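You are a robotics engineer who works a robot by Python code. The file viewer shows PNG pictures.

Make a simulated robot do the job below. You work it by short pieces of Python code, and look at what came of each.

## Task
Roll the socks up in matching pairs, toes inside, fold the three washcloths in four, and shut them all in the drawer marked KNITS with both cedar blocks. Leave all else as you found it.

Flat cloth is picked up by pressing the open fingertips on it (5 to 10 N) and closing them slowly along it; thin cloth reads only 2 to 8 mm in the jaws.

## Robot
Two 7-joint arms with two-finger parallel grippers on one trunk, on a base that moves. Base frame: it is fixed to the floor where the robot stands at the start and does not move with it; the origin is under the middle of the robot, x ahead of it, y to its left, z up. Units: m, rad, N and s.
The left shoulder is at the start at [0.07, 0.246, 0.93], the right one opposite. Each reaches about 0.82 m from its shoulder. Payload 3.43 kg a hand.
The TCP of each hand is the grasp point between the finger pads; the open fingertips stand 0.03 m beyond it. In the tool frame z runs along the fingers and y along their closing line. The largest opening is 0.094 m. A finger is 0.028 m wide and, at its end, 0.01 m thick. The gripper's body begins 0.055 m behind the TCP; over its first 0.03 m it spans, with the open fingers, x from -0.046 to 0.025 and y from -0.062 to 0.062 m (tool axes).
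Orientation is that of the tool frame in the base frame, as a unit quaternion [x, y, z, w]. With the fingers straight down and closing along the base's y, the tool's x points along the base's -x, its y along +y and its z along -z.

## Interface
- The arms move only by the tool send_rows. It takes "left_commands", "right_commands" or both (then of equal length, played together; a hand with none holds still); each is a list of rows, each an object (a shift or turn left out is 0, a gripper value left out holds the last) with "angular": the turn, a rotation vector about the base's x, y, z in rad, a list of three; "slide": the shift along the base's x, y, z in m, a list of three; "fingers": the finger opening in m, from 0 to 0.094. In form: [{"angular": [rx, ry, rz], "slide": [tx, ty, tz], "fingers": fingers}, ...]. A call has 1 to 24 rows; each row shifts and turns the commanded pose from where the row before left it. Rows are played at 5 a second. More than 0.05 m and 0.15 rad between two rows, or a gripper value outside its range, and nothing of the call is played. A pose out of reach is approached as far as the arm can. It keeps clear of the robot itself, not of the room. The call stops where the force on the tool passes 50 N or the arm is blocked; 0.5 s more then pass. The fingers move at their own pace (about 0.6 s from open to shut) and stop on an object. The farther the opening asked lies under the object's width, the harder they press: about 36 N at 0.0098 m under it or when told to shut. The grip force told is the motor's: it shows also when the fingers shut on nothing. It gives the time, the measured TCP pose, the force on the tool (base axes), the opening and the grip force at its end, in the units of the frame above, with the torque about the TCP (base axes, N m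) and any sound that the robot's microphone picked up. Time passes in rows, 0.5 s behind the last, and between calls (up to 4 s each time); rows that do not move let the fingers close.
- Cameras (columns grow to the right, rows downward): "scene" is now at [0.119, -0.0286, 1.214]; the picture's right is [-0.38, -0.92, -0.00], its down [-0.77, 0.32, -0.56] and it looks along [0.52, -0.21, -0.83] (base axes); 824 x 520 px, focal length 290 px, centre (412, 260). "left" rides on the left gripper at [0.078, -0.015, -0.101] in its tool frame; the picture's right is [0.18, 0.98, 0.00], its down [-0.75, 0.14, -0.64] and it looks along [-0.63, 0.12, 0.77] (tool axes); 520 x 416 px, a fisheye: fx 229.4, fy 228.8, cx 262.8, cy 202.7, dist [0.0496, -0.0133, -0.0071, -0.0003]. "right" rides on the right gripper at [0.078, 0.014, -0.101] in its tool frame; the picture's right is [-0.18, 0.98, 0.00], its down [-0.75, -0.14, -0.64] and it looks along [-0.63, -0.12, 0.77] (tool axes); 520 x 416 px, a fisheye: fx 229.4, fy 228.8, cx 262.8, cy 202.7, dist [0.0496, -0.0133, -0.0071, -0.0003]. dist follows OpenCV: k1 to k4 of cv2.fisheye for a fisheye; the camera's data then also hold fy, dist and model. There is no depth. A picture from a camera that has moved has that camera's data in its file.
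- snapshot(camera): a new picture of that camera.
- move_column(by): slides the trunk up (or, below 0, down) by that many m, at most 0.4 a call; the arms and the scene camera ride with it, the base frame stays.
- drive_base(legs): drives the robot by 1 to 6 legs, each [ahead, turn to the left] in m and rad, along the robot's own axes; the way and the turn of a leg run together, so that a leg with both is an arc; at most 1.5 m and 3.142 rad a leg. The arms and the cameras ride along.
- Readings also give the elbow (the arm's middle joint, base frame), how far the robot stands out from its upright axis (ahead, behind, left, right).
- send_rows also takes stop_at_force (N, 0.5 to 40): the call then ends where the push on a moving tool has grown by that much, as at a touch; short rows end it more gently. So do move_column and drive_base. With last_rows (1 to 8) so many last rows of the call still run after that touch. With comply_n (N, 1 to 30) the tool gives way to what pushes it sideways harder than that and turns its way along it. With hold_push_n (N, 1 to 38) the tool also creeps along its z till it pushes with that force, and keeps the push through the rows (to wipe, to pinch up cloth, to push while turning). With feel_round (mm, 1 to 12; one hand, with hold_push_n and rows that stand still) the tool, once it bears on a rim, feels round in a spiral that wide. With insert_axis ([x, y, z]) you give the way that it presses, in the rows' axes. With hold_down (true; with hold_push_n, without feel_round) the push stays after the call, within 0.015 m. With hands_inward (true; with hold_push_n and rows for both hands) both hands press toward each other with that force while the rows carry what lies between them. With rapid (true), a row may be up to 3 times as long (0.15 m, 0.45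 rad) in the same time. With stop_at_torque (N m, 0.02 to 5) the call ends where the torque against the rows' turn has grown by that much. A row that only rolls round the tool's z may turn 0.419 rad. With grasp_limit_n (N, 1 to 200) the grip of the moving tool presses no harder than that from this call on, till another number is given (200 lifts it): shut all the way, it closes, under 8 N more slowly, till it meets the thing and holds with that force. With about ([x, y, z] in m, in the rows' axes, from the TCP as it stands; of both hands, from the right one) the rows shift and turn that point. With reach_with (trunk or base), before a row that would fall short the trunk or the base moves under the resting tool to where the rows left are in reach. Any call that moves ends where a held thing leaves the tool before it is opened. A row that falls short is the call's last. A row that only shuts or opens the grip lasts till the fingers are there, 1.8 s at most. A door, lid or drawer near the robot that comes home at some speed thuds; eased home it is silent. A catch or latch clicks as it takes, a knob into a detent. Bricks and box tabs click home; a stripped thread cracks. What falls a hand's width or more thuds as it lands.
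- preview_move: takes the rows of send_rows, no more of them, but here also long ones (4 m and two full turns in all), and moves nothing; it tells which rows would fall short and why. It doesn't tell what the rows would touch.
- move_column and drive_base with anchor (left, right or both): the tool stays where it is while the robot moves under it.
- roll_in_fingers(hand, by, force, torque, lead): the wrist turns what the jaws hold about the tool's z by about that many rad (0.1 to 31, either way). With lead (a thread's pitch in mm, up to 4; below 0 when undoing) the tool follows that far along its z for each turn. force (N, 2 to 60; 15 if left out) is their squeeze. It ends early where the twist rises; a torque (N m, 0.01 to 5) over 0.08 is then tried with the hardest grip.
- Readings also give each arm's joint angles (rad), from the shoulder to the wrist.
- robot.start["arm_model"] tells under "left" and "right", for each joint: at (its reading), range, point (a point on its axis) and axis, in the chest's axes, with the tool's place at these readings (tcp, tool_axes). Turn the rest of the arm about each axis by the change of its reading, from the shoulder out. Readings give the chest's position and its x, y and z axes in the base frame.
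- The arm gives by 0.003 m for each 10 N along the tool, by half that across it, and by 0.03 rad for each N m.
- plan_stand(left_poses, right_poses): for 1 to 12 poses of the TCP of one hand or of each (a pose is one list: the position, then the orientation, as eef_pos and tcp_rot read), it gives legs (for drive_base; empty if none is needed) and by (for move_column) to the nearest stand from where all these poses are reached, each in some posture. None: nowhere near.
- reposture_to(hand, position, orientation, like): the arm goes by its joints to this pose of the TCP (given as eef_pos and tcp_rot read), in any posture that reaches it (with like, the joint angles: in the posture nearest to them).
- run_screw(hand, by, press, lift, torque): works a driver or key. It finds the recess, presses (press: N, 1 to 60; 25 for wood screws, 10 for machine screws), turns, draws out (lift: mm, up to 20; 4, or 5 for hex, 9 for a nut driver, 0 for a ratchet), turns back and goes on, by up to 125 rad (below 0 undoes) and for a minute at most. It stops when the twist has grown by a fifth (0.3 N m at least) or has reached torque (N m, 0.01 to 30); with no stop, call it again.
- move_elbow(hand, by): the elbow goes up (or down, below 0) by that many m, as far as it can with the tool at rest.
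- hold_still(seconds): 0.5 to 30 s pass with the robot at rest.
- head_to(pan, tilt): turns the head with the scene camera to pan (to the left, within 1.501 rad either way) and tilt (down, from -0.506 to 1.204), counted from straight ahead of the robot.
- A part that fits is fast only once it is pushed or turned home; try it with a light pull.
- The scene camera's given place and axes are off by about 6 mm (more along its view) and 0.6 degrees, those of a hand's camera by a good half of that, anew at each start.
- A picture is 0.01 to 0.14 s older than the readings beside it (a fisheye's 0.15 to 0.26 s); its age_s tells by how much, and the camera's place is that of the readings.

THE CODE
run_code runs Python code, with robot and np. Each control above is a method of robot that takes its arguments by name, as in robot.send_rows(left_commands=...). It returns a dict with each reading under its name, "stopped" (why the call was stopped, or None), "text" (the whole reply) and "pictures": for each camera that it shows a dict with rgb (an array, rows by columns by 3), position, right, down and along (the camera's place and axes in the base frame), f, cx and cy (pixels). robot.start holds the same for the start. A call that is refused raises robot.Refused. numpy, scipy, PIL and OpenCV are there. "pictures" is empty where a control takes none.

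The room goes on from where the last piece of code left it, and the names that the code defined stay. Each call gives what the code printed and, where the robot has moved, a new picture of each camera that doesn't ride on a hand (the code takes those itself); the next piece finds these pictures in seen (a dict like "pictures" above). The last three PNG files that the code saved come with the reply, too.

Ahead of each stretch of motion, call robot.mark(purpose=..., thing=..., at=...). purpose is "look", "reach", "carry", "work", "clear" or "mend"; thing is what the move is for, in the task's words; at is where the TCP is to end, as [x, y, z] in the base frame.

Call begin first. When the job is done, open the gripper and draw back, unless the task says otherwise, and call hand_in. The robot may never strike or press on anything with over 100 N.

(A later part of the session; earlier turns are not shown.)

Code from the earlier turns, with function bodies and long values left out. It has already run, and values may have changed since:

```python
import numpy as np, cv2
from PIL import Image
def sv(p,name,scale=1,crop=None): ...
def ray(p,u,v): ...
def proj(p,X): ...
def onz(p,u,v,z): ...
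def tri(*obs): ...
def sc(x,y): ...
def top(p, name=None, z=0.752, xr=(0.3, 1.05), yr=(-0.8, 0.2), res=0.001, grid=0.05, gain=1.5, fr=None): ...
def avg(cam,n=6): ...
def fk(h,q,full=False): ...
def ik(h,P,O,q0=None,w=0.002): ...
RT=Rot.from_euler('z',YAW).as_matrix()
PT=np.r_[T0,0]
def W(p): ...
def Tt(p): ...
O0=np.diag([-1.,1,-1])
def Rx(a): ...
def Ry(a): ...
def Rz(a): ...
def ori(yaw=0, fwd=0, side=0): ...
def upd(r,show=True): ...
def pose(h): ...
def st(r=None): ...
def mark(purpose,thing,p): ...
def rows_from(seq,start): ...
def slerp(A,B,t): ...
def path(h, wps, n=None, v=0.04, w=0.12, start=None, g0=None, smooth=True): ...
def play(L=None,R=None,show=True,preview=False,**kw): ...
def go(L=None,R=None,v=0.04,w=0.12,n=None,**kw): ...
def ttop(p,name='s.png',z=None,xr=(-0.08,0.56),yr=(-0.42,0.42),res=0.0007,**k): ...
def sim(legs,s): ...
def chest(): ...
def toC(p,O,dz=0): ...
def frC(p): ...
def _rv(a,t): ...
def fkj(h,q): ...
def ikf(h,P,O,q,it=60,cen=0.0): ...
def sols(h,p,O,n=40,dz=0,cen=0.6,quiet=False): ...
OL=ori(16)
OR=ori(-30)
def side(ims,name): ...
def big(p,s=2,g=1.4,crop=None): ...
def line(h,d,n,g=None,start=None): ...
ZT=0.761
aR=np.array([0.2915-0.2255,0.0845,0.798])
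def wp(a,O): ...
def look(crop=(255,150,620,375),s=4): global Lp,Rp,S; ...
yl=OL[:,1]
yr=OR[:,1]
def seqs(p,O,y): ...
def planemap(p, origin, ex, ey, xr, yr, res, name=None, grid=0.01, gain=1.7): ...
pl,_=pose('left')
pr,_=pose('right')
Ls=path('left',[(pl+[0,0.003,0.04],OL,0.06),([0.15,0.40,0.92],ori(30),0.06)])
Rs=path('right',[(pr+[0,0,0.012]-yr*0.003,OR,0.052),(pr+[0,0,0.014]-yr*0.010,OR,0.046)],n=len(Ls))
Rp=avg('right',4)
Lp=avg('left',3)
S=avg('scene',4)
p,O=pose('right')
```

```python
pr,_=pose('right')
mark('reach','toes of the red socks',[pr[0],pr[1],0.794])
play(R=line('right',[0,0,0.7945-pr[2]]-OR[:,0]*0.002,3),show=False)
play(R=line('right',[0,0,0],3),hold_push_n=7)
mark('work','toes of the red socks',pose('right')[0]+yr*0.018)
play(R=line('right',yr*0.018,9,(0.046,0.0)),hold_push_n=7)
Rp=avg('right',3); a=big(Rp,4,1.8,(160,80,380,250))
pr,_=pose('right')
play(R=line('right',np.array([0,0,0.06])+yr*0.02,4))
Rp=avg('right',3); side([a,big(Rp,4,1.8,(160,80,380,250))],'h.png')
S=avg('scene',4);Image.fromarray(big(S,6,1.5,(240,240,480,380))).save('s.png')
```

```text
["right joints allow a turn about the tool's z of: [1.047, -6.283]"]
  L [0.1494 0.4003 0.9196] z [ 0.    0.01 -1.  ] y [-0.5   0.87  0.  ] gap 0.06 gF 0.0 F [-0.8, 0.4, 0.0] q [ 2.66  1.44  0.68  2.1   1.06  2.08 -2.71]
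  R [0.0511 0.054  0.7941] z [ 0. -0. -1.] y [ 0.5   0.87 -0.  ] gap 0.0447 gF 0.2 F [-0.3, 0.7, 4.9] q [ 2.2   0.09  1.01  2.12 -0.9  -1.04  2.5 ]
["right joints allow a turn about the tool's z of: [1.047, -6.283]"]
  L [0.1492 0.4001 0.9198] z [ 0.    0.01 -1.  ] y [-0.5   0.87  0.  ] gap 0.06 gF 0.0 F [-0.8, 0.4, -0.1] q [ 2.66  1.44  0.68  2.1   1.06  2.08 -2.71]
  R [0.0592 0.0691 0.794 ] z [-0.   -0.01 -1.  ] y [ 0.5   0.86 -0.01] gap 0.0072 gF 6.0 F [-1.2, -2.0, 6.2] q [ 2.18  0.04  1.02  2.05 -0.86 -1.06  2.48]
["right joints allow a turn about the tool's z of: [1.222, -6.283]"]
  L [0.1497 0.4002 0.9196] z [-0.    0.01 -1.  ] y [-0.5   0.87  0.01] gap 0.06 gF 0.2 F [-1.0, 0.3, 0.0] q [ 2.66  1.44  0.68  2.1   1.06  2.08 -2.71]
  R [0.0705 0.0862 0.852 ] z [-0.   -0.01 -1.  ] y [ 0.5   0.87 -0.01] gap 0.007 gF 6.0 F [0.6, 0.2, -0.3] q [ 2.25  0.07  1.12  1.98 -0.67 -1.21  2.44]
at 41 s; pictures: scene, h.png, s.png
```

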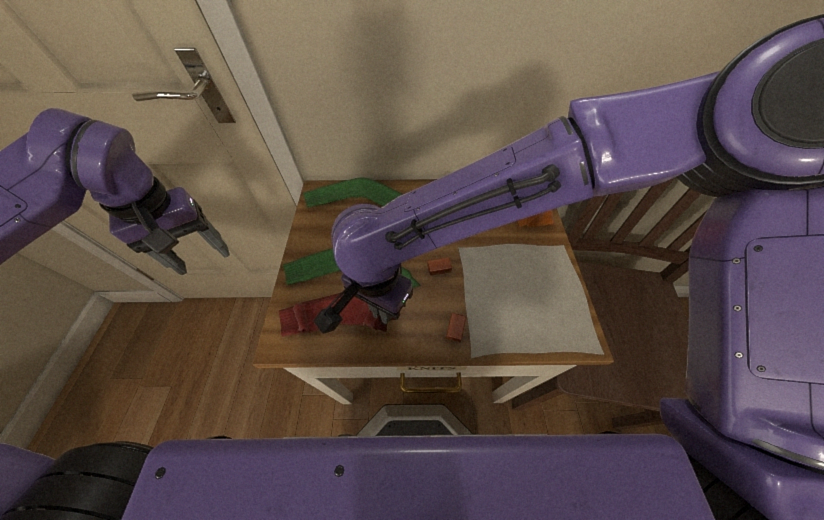

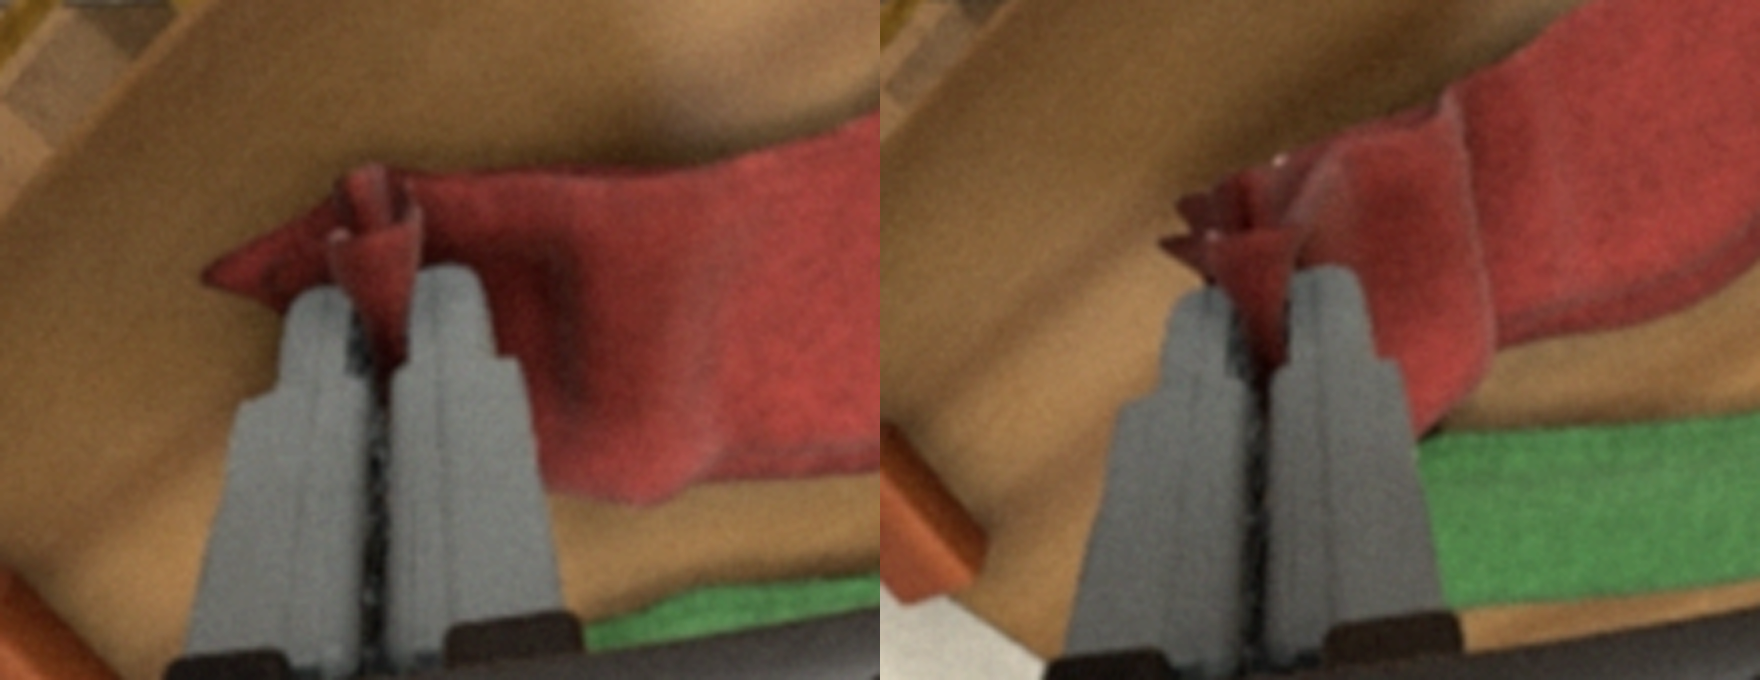

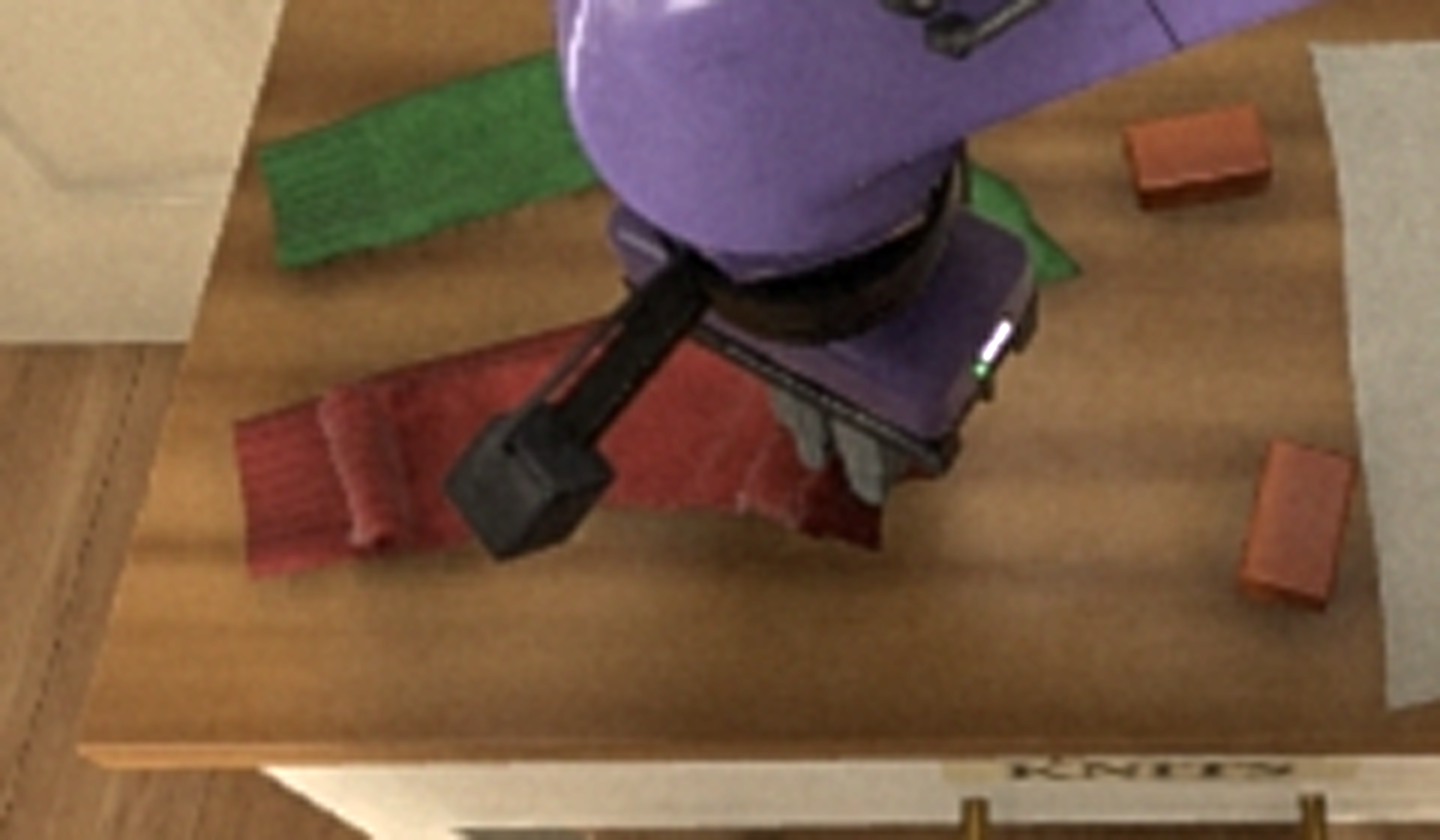

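```python
def tcp(tip,O): return np.asarray(tip,float)-0.03*O[:,2]
Oh=Ry(-25)@Rx(35)@O0
hang=tcp([0.10,0.03,ZT+0.295],Oh)
w_=[(tcp([0.09,0.09,ZT+0.15],slerp(OR,Oh,0.45)),slerp(OR,Oh,0.45),None),(hang,Oh,None)]
r=go(R=w_,v=0.03,preview=True)
if 'every row' in r['text']:
    mark('work','red socks',hang)
    go(R=w_,v=0.028)
    S=avg('scene',4);Image.fromarray(big(S,4,1.5,(240,150,560,400))).save('s.png')
    Lp=avg('left',2);Rp=avg('right',2);side([big(Lp,1.6),big(Rp,1.6)],'h.png')
```

```text
every row is in reach
["right joints allow a turn about the tool's z of: [1.745, -5.236]"]
  L [0.1497 0.4003 0.9196] z [ 0.    0.01 -1.  ] y [-0.5   0.87  0.  ] gap 0.06 gF 0.1 F [-1.9, -0.5, -0.1] q [ 2.66  1.44  0.68  2.1   1.06  2.08 -2.71]
  R [0.0891 0.0131 1.0784] z [ 0.35  0.57 -0.75] y [-0.24  0.82  0.52] gap 0.007 gF 5.4 F [-0.4, 0.6, -0.5] q [ 2.37  0.9   1.52  2.32 -0.83 -1.16  1.69]
at 45 s; pictures: scene, s.png, h.png
```

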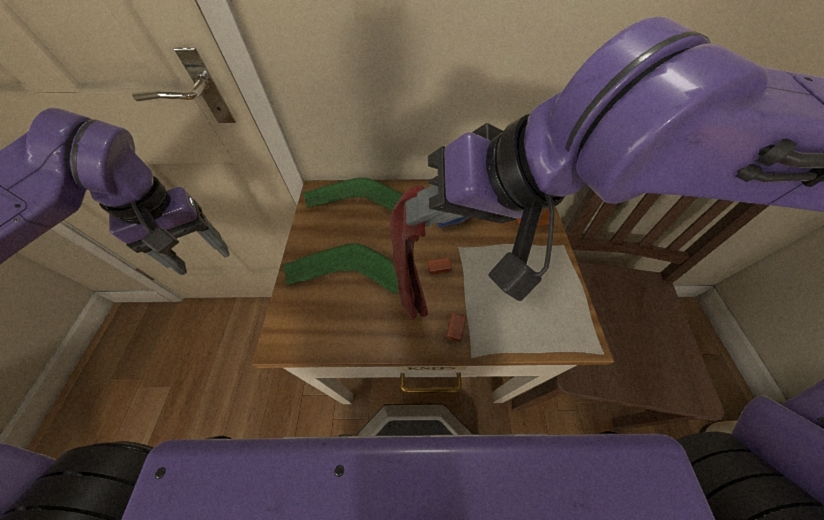

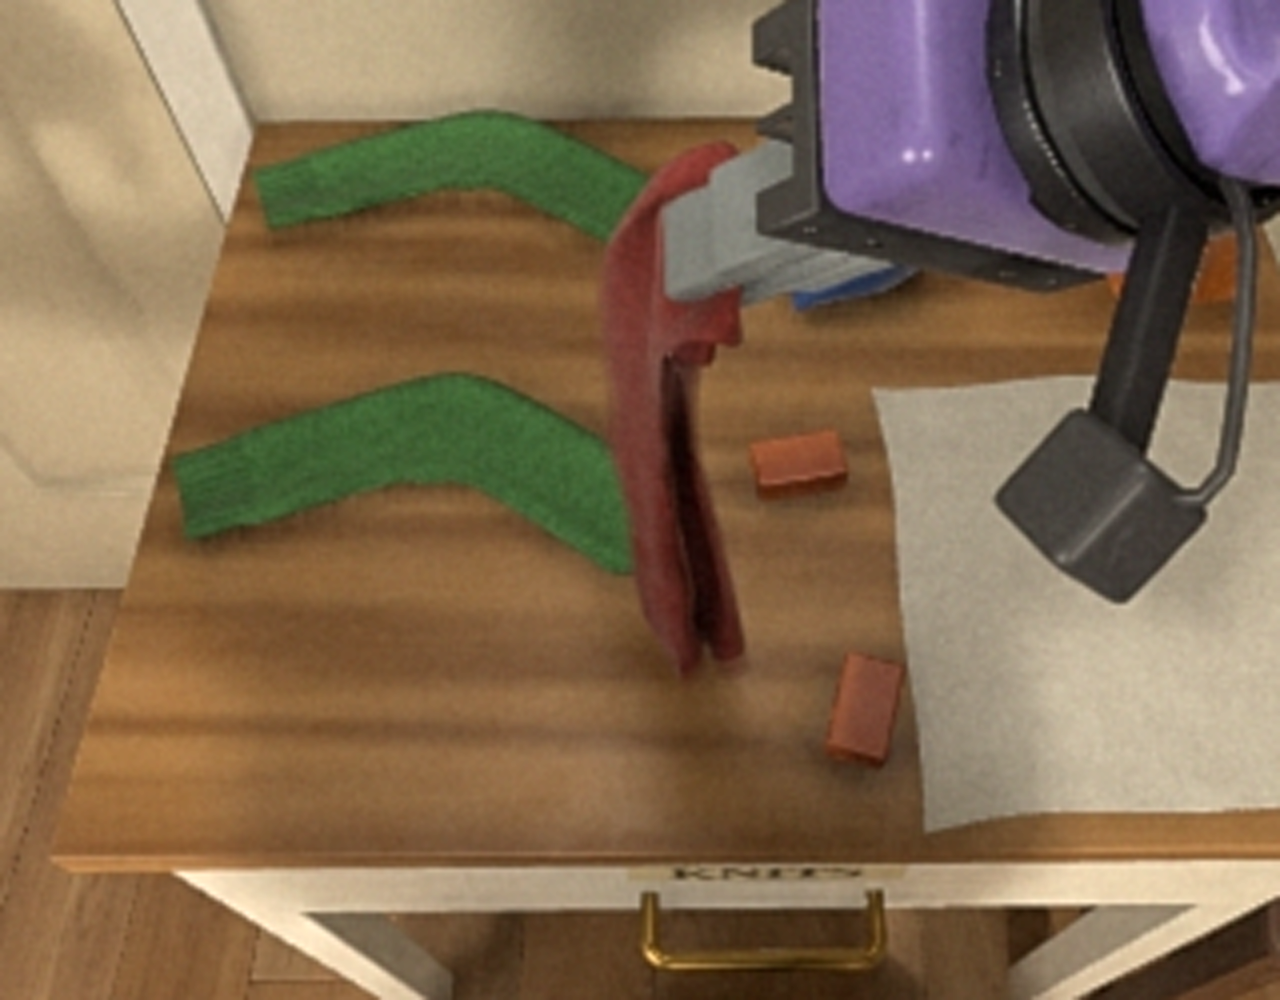

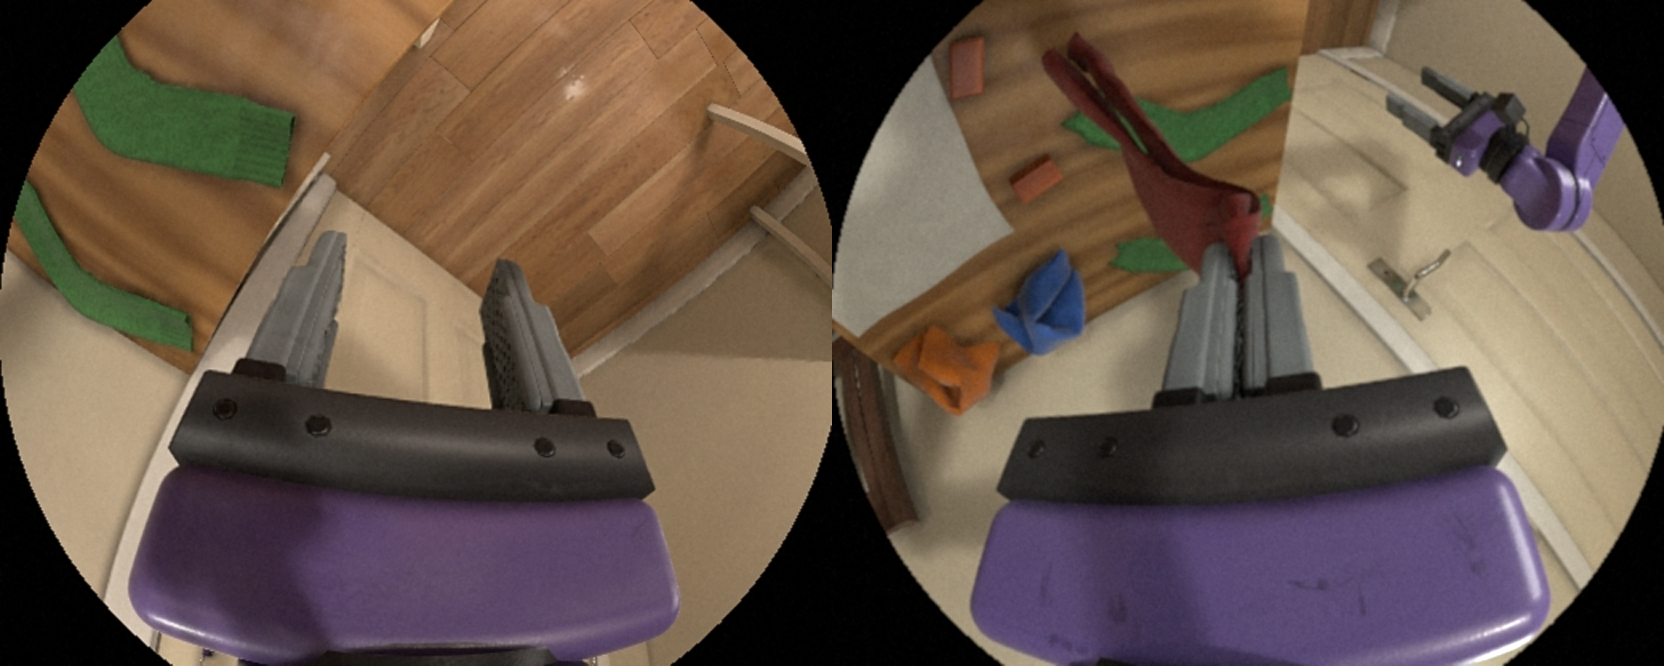

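```python
def triT(*o):
    X,e=tri(*o); return Tt(X).round(4),e
print(triT((S,240+685/4,150+672/4),(Rp,(1078-832)/1.6,35/1.6)))
print(triT((S,240+730/4,150+660/4),(Rp,(1046-832)/1.6,54/1.6)))
Rp=avg('right',5);S=avg('scene',5)
side([big(Rp,5,1.8,(110,0,300,200)),big(S,6,1.8,(370,170,460,330))],'h.png')
```

```text
(array([0.0576, 0.0355, 0.8219]), [0.0002, 0.0002])
(array([0.0741, 0.0134, 0.7918]), [0.0012, 0.0012])
at 45 s; pictures: h.png
```

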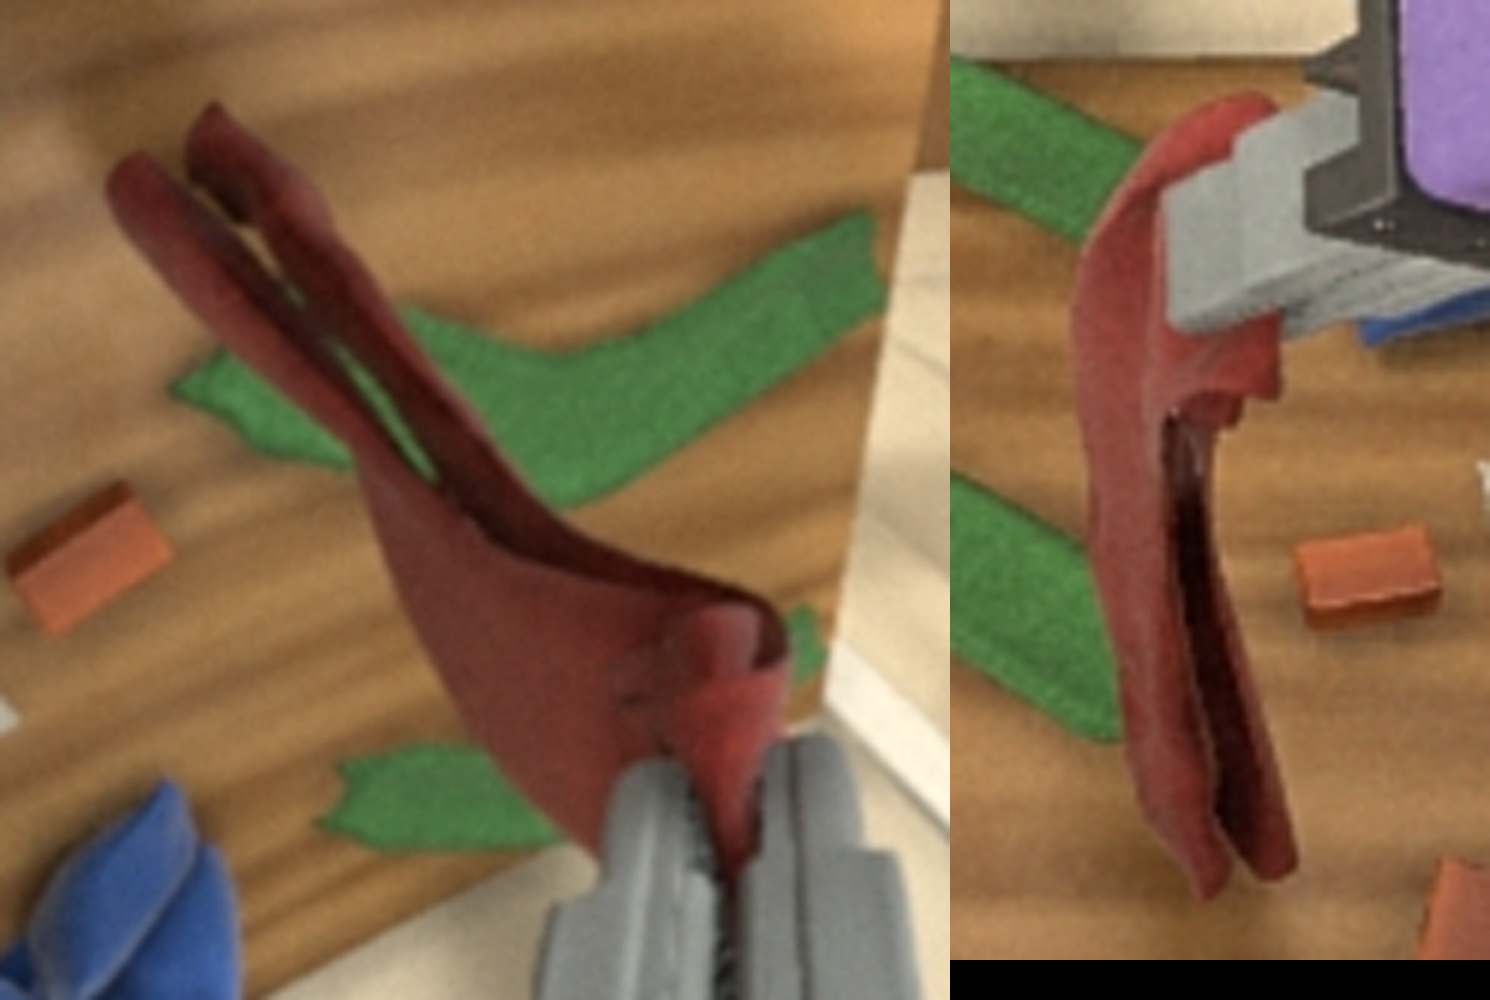

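```python
Of=Rz(28)@Rx(48)@O0
w_=[]
for (u,v_,h,t) in [(0.088,0.012,0.275,0),(0.086,0.045,0.25,0.05),(0.084,0.10,0.20,0.25),(0.082,0.16,0.14,0.55),(0.08,0.215,0.08,0.85),(0.078,0.25,0.04,1),(0.078,0.262,0.02,1)]:
    O=slerp(Oh,Of,t); w_.append((tcp([u,v_,ZT+h],O),O,None))
r=go(R=w_,v=0.025,preview=True)
print([np.round(x[0],3) for x in w_])
```

```text
every row is in reach
[array([ 0.078, -0.005,  1.058]), array([0.077, 0.027, 1.033]), array([0.079, 0.081, 0.984]), array([0.083, 0.14 , 0.923]), array([0.087, 0.195, 0.862]), array([0.088, 0.23 , 0.821]), array([0.088, 0.242, 0.801])]
at 45 s; pictures: scene
```

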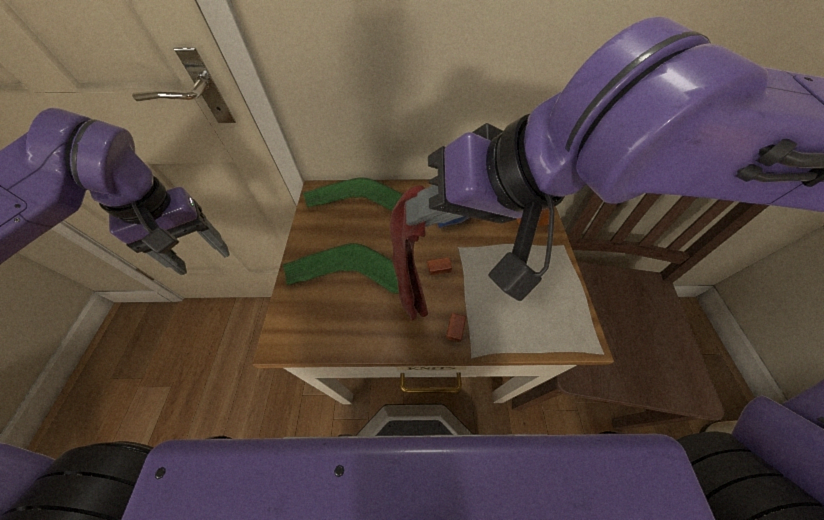

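```python
w_=[]
for (u,v_,h,t) in [(0.088,0.032,0.272,0),(0.086,0.06,0.245,0.05),(0.084,0.11,0.20,0.25),(0.082,0.168,0.14,0.55),(0.08,0.225,0.08,0.85),(0.078,0.26,0.04,1),(0.078,0.272,0.02,1)]:
    O=slerp(Oh,Of,t); w_.append((tcp([u,v_,ZT+h],O),O,None))
mark('work','red socks',w_[-1][0])
go(R=w_,v=0.02)
def look(crop=(240,240,480,380),s=6,hz=None):
    global S,Lp,Rp
    Lp=avg('left',3);Rp=avg('right',3);side([big(Lp,1.7,1.6),big(Rp,1.7,1.6)],'h.png')
    S=avg('scene',4); Image.fromarray(big(S,s,1.5,crop)).save('s.png')
look()
```

```text
["right joints allow a turn about the tool's z of: [3.142, -4.189]"]
  L [0.1496 0.4002 0.9196] z [ 0.    0.01 -1.  ] y [-0.5   0.87  0.  ] gap 0.06 gF 0.0 F [-0.8, -0.1, 0.8] q [ 2.66  1.44  0.68  2.1   1.06  2.08 -2.71]
  R [0.089  0.2521 0.8014] z [-0.35  0.66 -0.66] y [-0.31  0.59  0.75] gap 0.007 gF 5.1 F [-0.3, 0.1, 0.0] q [ 1.42  0.06  1.44  1.53 -0.87 -0.89  0.93]
at 49 s; pictures: scene, h.png, s.png
```

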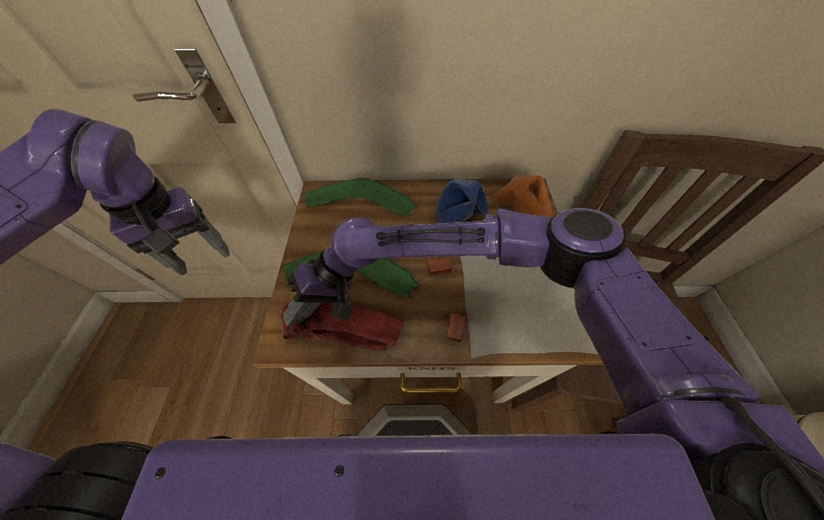

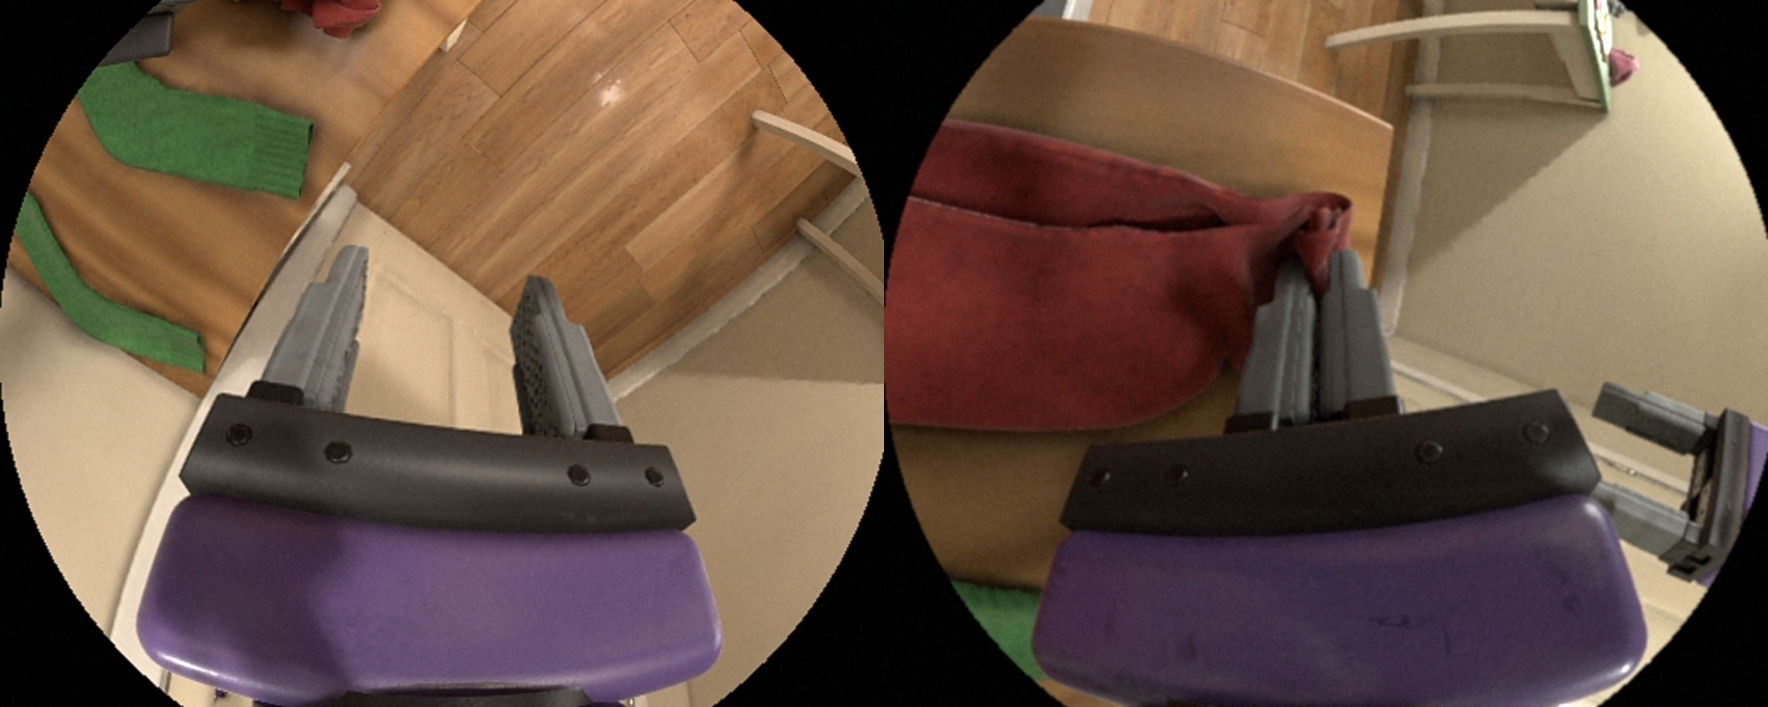

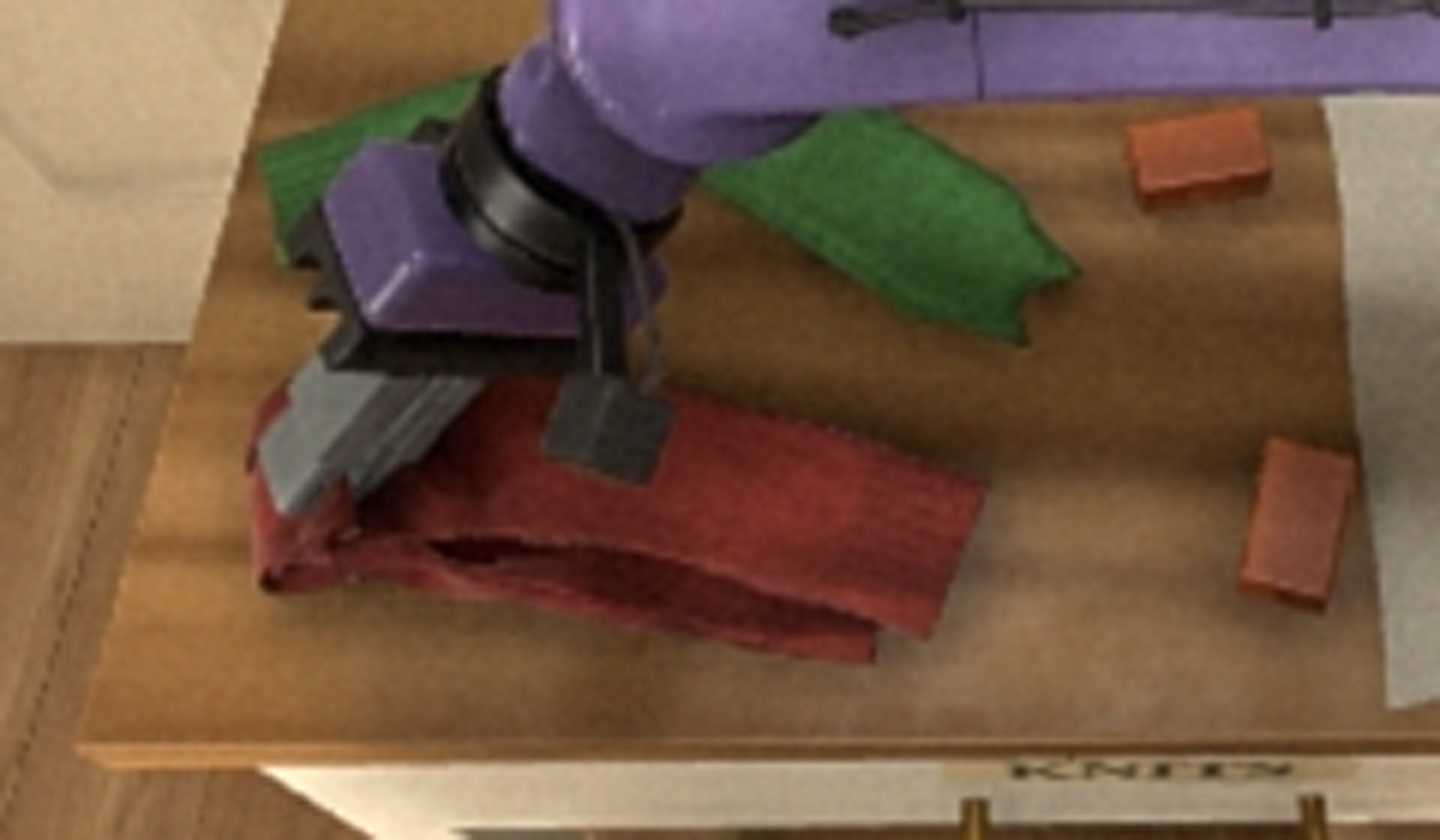

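```python
S=avg('scene',8);Rp=avg('right',6)
ttop(S,'s.png',z=0.768,xr=(-0.02,0.22),yr=(0.0,0.35),res=0.0003,grid=0.02,gain=2.0)
ttop(Rp,'r.png',z=0.768,xr=(-0.02,0.22),yr=(0.0,0.35),res=0.0003,grid=0.02,gain=2.2)
Image.fromarray(big(Rp,5,2.2,(0,50,320,290))).save('h.png')
```

```text
at 49 s; pictures: s.png, r.png, h.png
```

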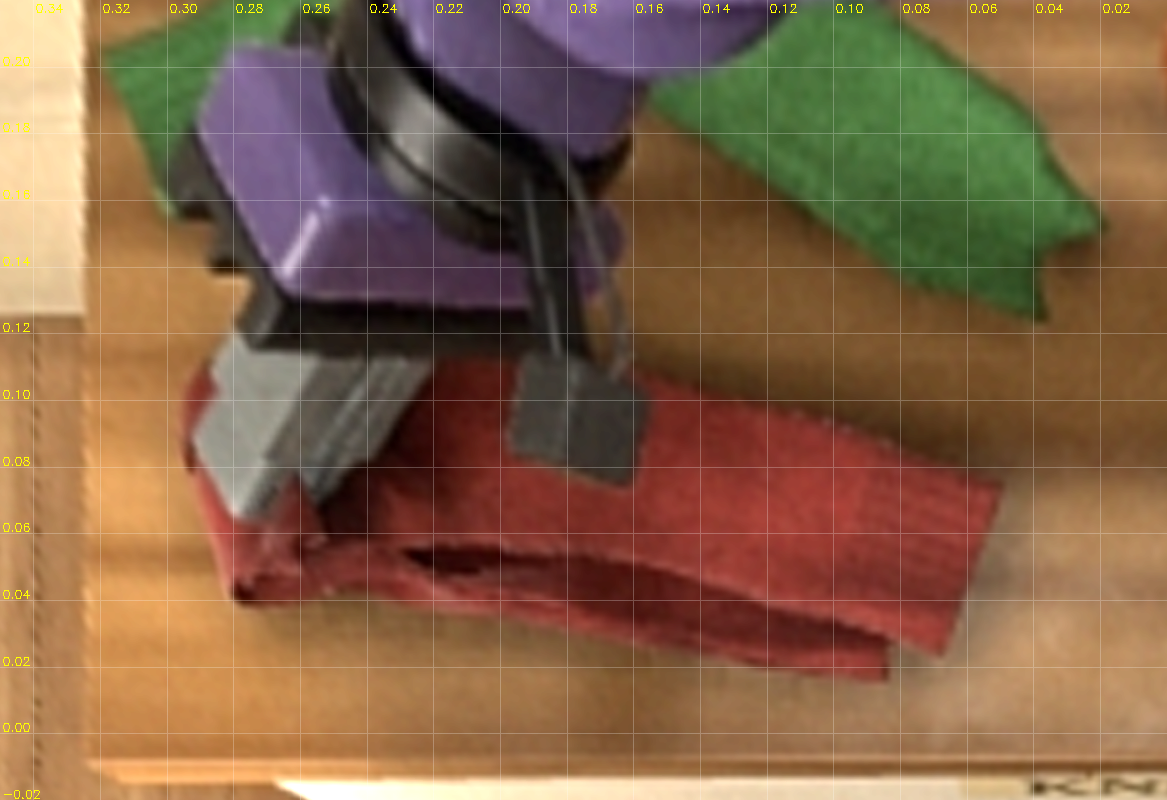

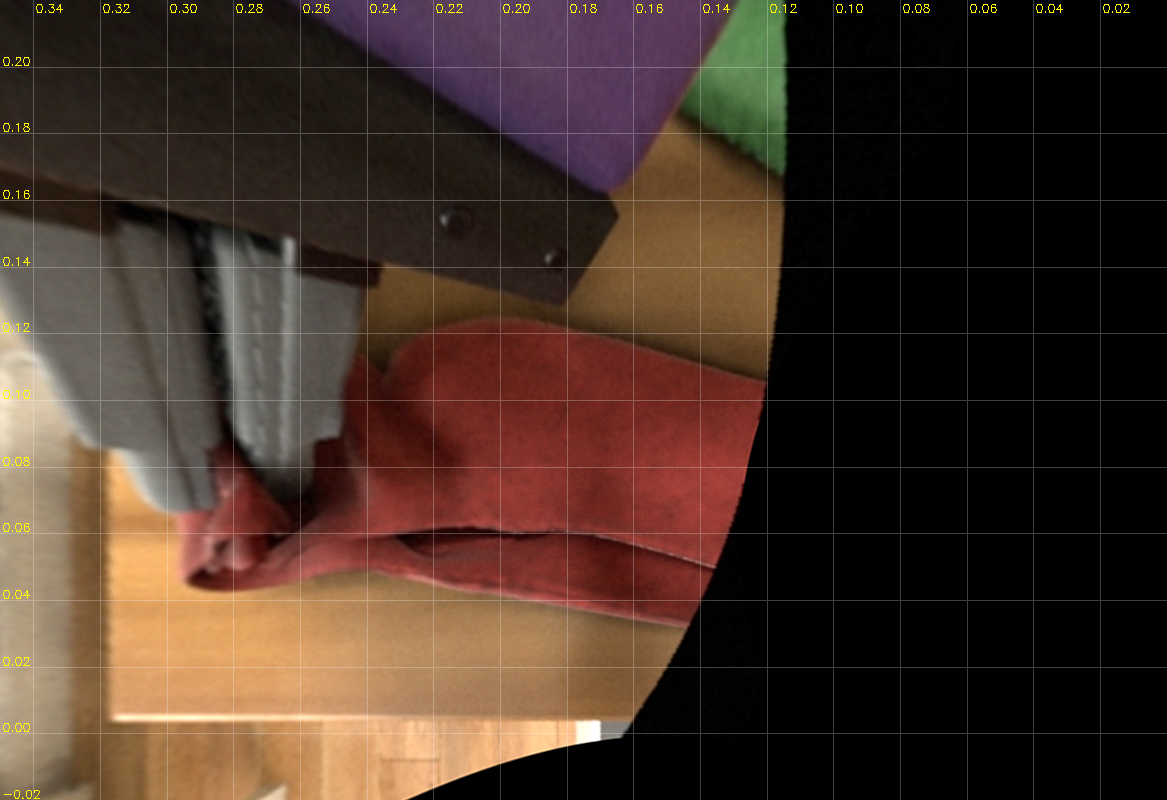

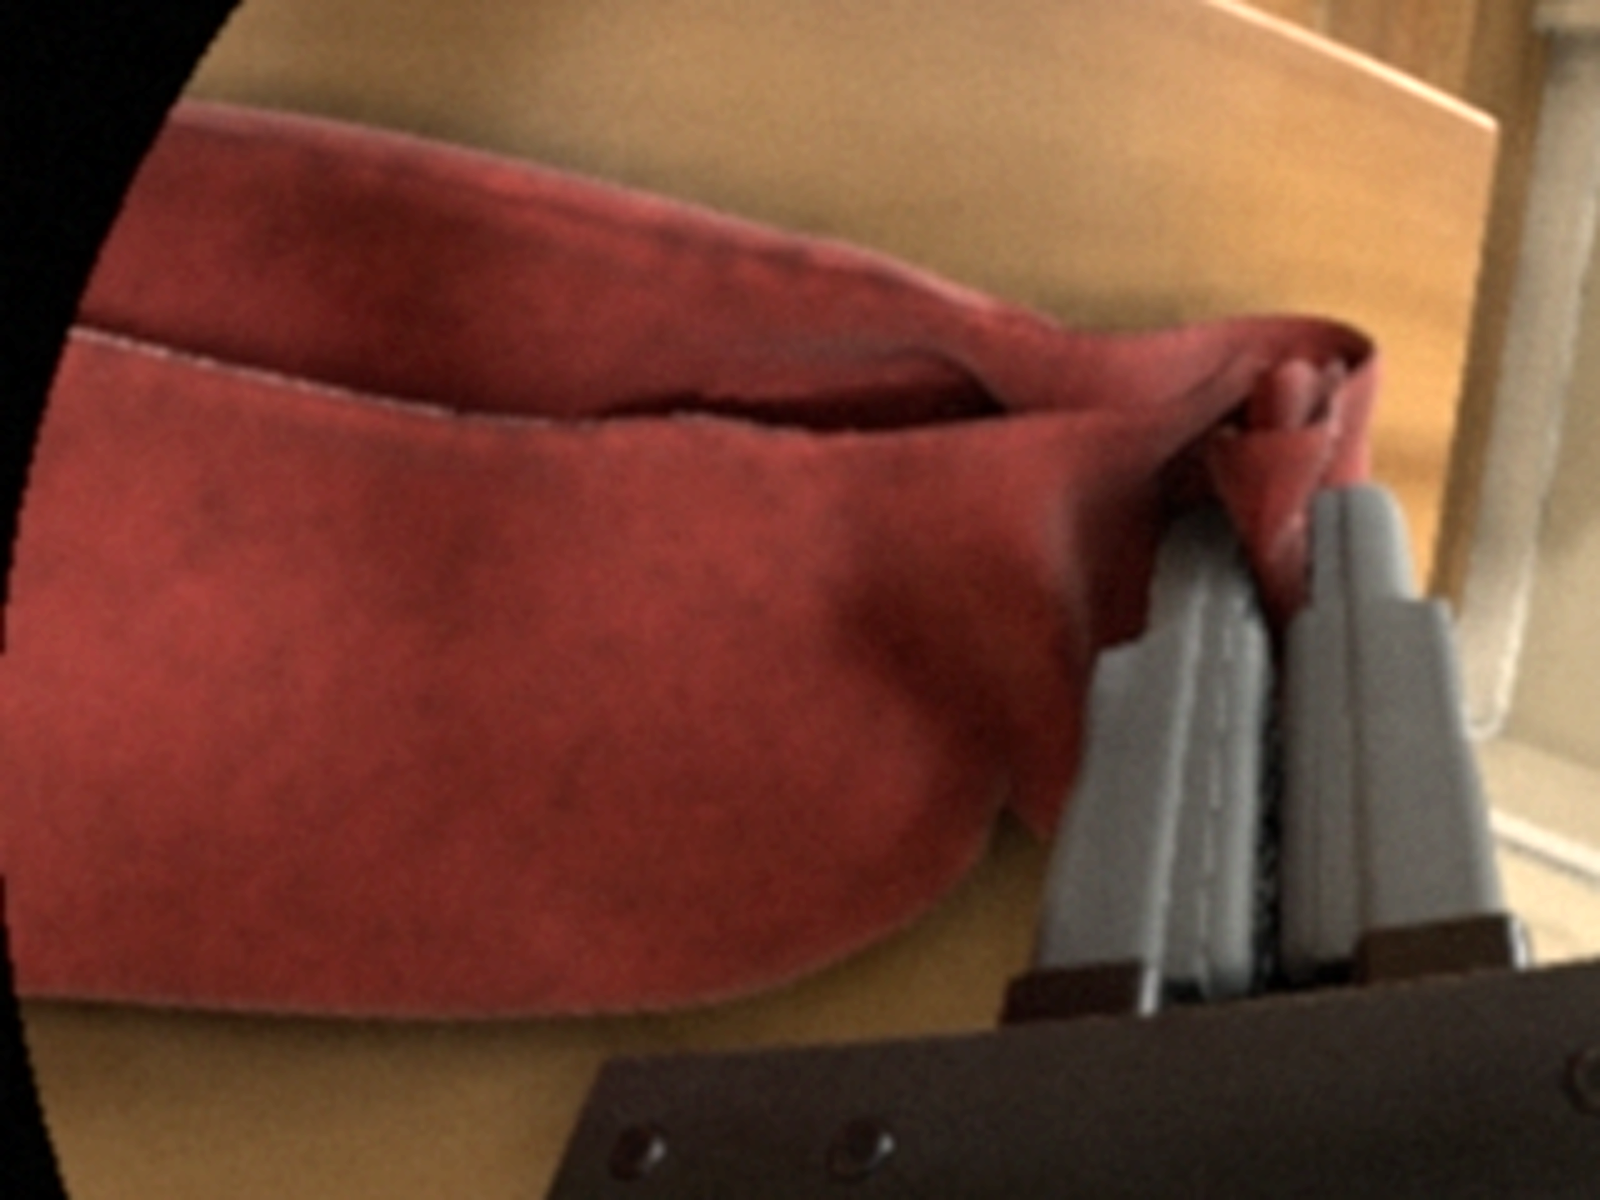

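```python
Of2=Rz(42)@Rx(48)@O0
w_=[(tcp([0.068,0.275,ZT+0.04],slerp(Of,Of2,.6)),slerp(Of,Of2,.6),None),(tcp([0.056,0.284,ZT+0.02],Of2),Of2,None)]
mark('work','red socks',w_[-1][0])
go(R=w_,v=0.012)
S=avg('scene',6);Rp=avg('right',4)
ttop(S,'s.png',z=0.768,xr=(-0.02,0.22),yr=(0.0,0.35),res=0.0003,grid=0.02,gain=2.0)
Image.fromarray(big(Rp,4,2.2,(0,50,320,290))).save('h.png')
```

```text
["right joints allow a turn about the tool's z of: [2.967, -4.014]"]
  L [0.1497 0.4003 0.9195] z [ 0.    0.01 -1.  ] y [-0.5   0.87  0.  ] gap 0.06 gF 0.0 F [-1.1, -0.8, 0.7] q [ 2.66  1.44  0.68  2.1   1.06  2.07 -2.71]
  R [0.071  0.2677 0.801 ] z [-0.5   0.54 -0.67] y [-0.45  0.5   0.74] gap 0.007 gF 5.4 F [-0.1, 0.4, 0.1] q [ 1.36 -0.08  1.5   1.35 -0.7  -1.18  0.76]
at 52 s; pictures: scene, s.png, h.png
```

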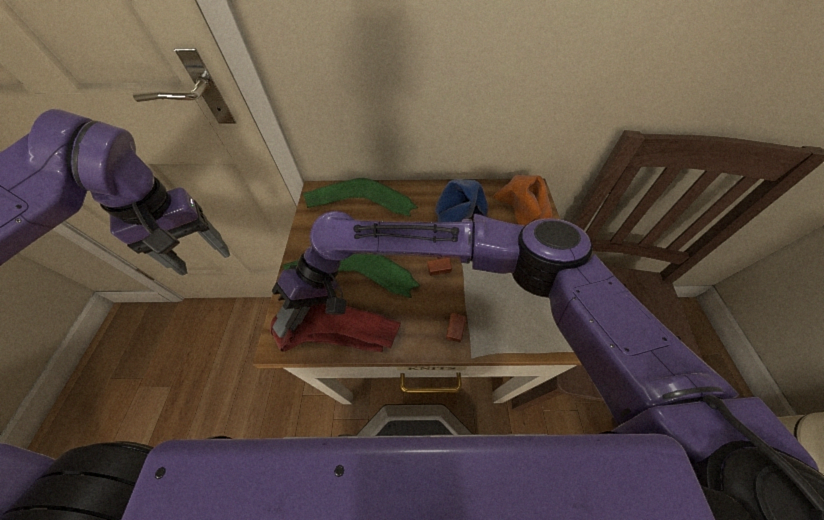

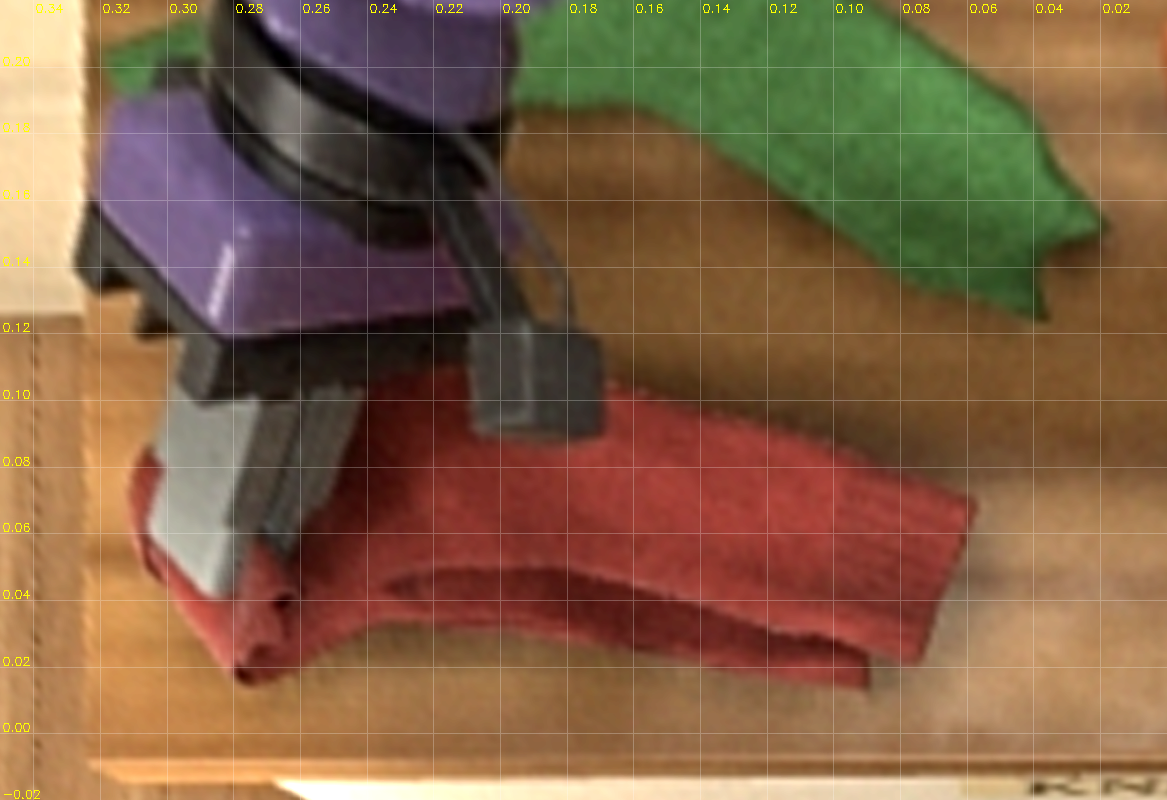

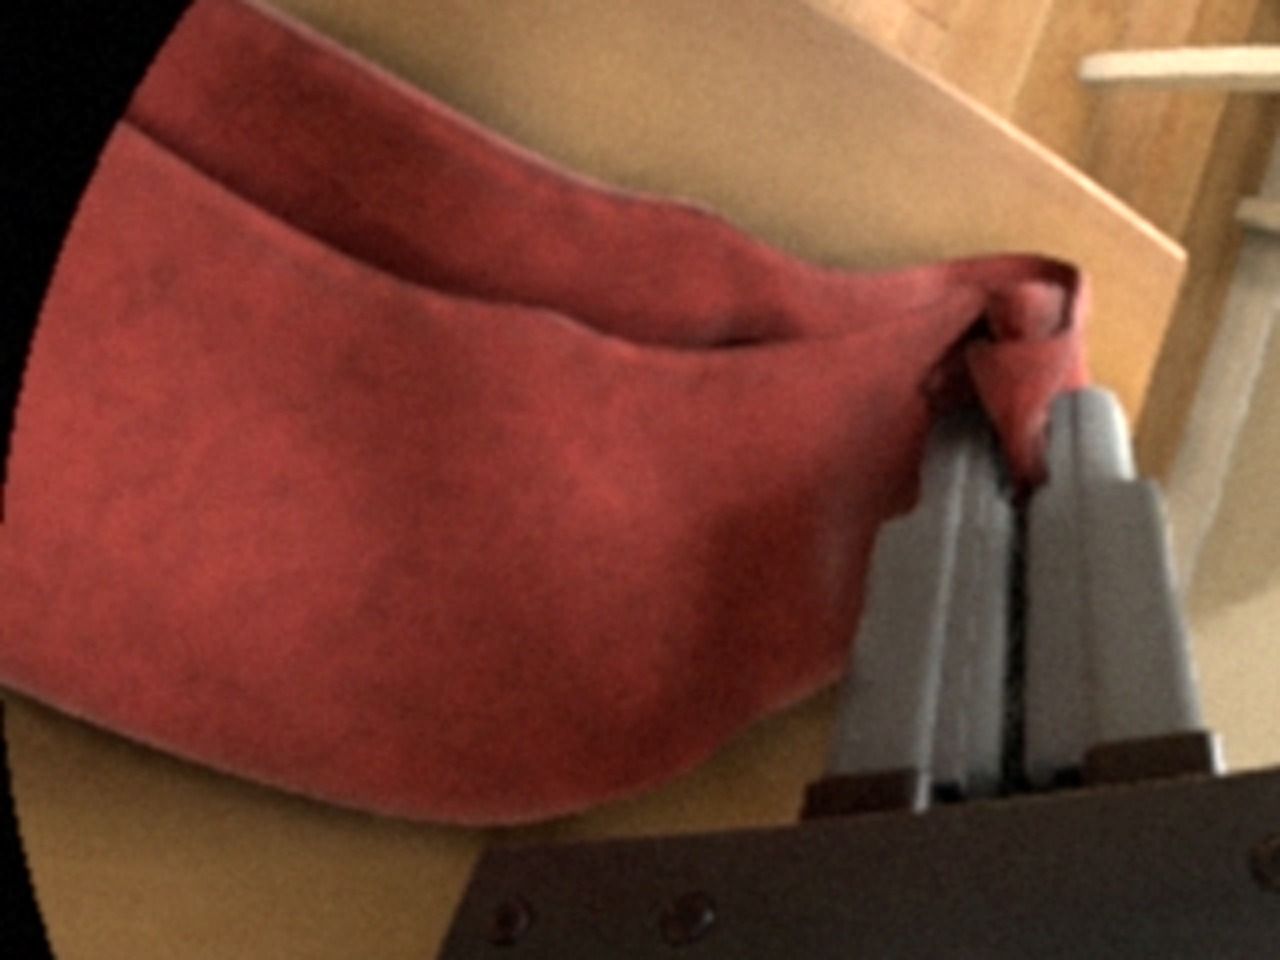

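```python
O=Of2; p,_=pose('right')
sdir=Rz(42)@np.array([0,-1.,0])
mark('clear','red socks',p-O[:,2]*0.03)
play(R=[(p+O[:,1]*0.004,O,0.016),(p+O[:,1]*0.008,O,0.024)],show=False)
Rp=avg('right',3);a=big(Rp,4,2.2,(120,70,320,250))
p,_=pose('right')
play(R=line('right',-O[:,2]*0.014+sdir*0.012,4))
Rp=avg('right',3);side([a,big(Rp,4,2.2,(120,70,320,250))],'h.png')
S=avg('scene',6);Image.fromarray(big(S,8,1.9,(250,270,420,370))).save('s.png')
```

```text
["right joints allow a turn about the tool's z of: [2.967, -4.014]"]
  L [0.1496 0.4002 0.9196] z [ 0.    0.01 -1.  ] y [-0.5   0.87  0.  ] gap 0.06 gF 0.0 F [-0.9, -0.2, 0.5] q [ 2.66  1.44  0.68  2.1   1.06  2.07 -2.71]
  R [0.0822 0.2549 0.8163] z [-0.49  0.56 -0.67] y [-0.45  0.5   0.74] gap 0.0241 gF 0.0 F [0.1, -0.3, -1.4] q [ 1.39 -0.03  1.51  1.38 -0.67 -1.18  0.76]
at 54 s; pictures: scene, h.png, s.png
```

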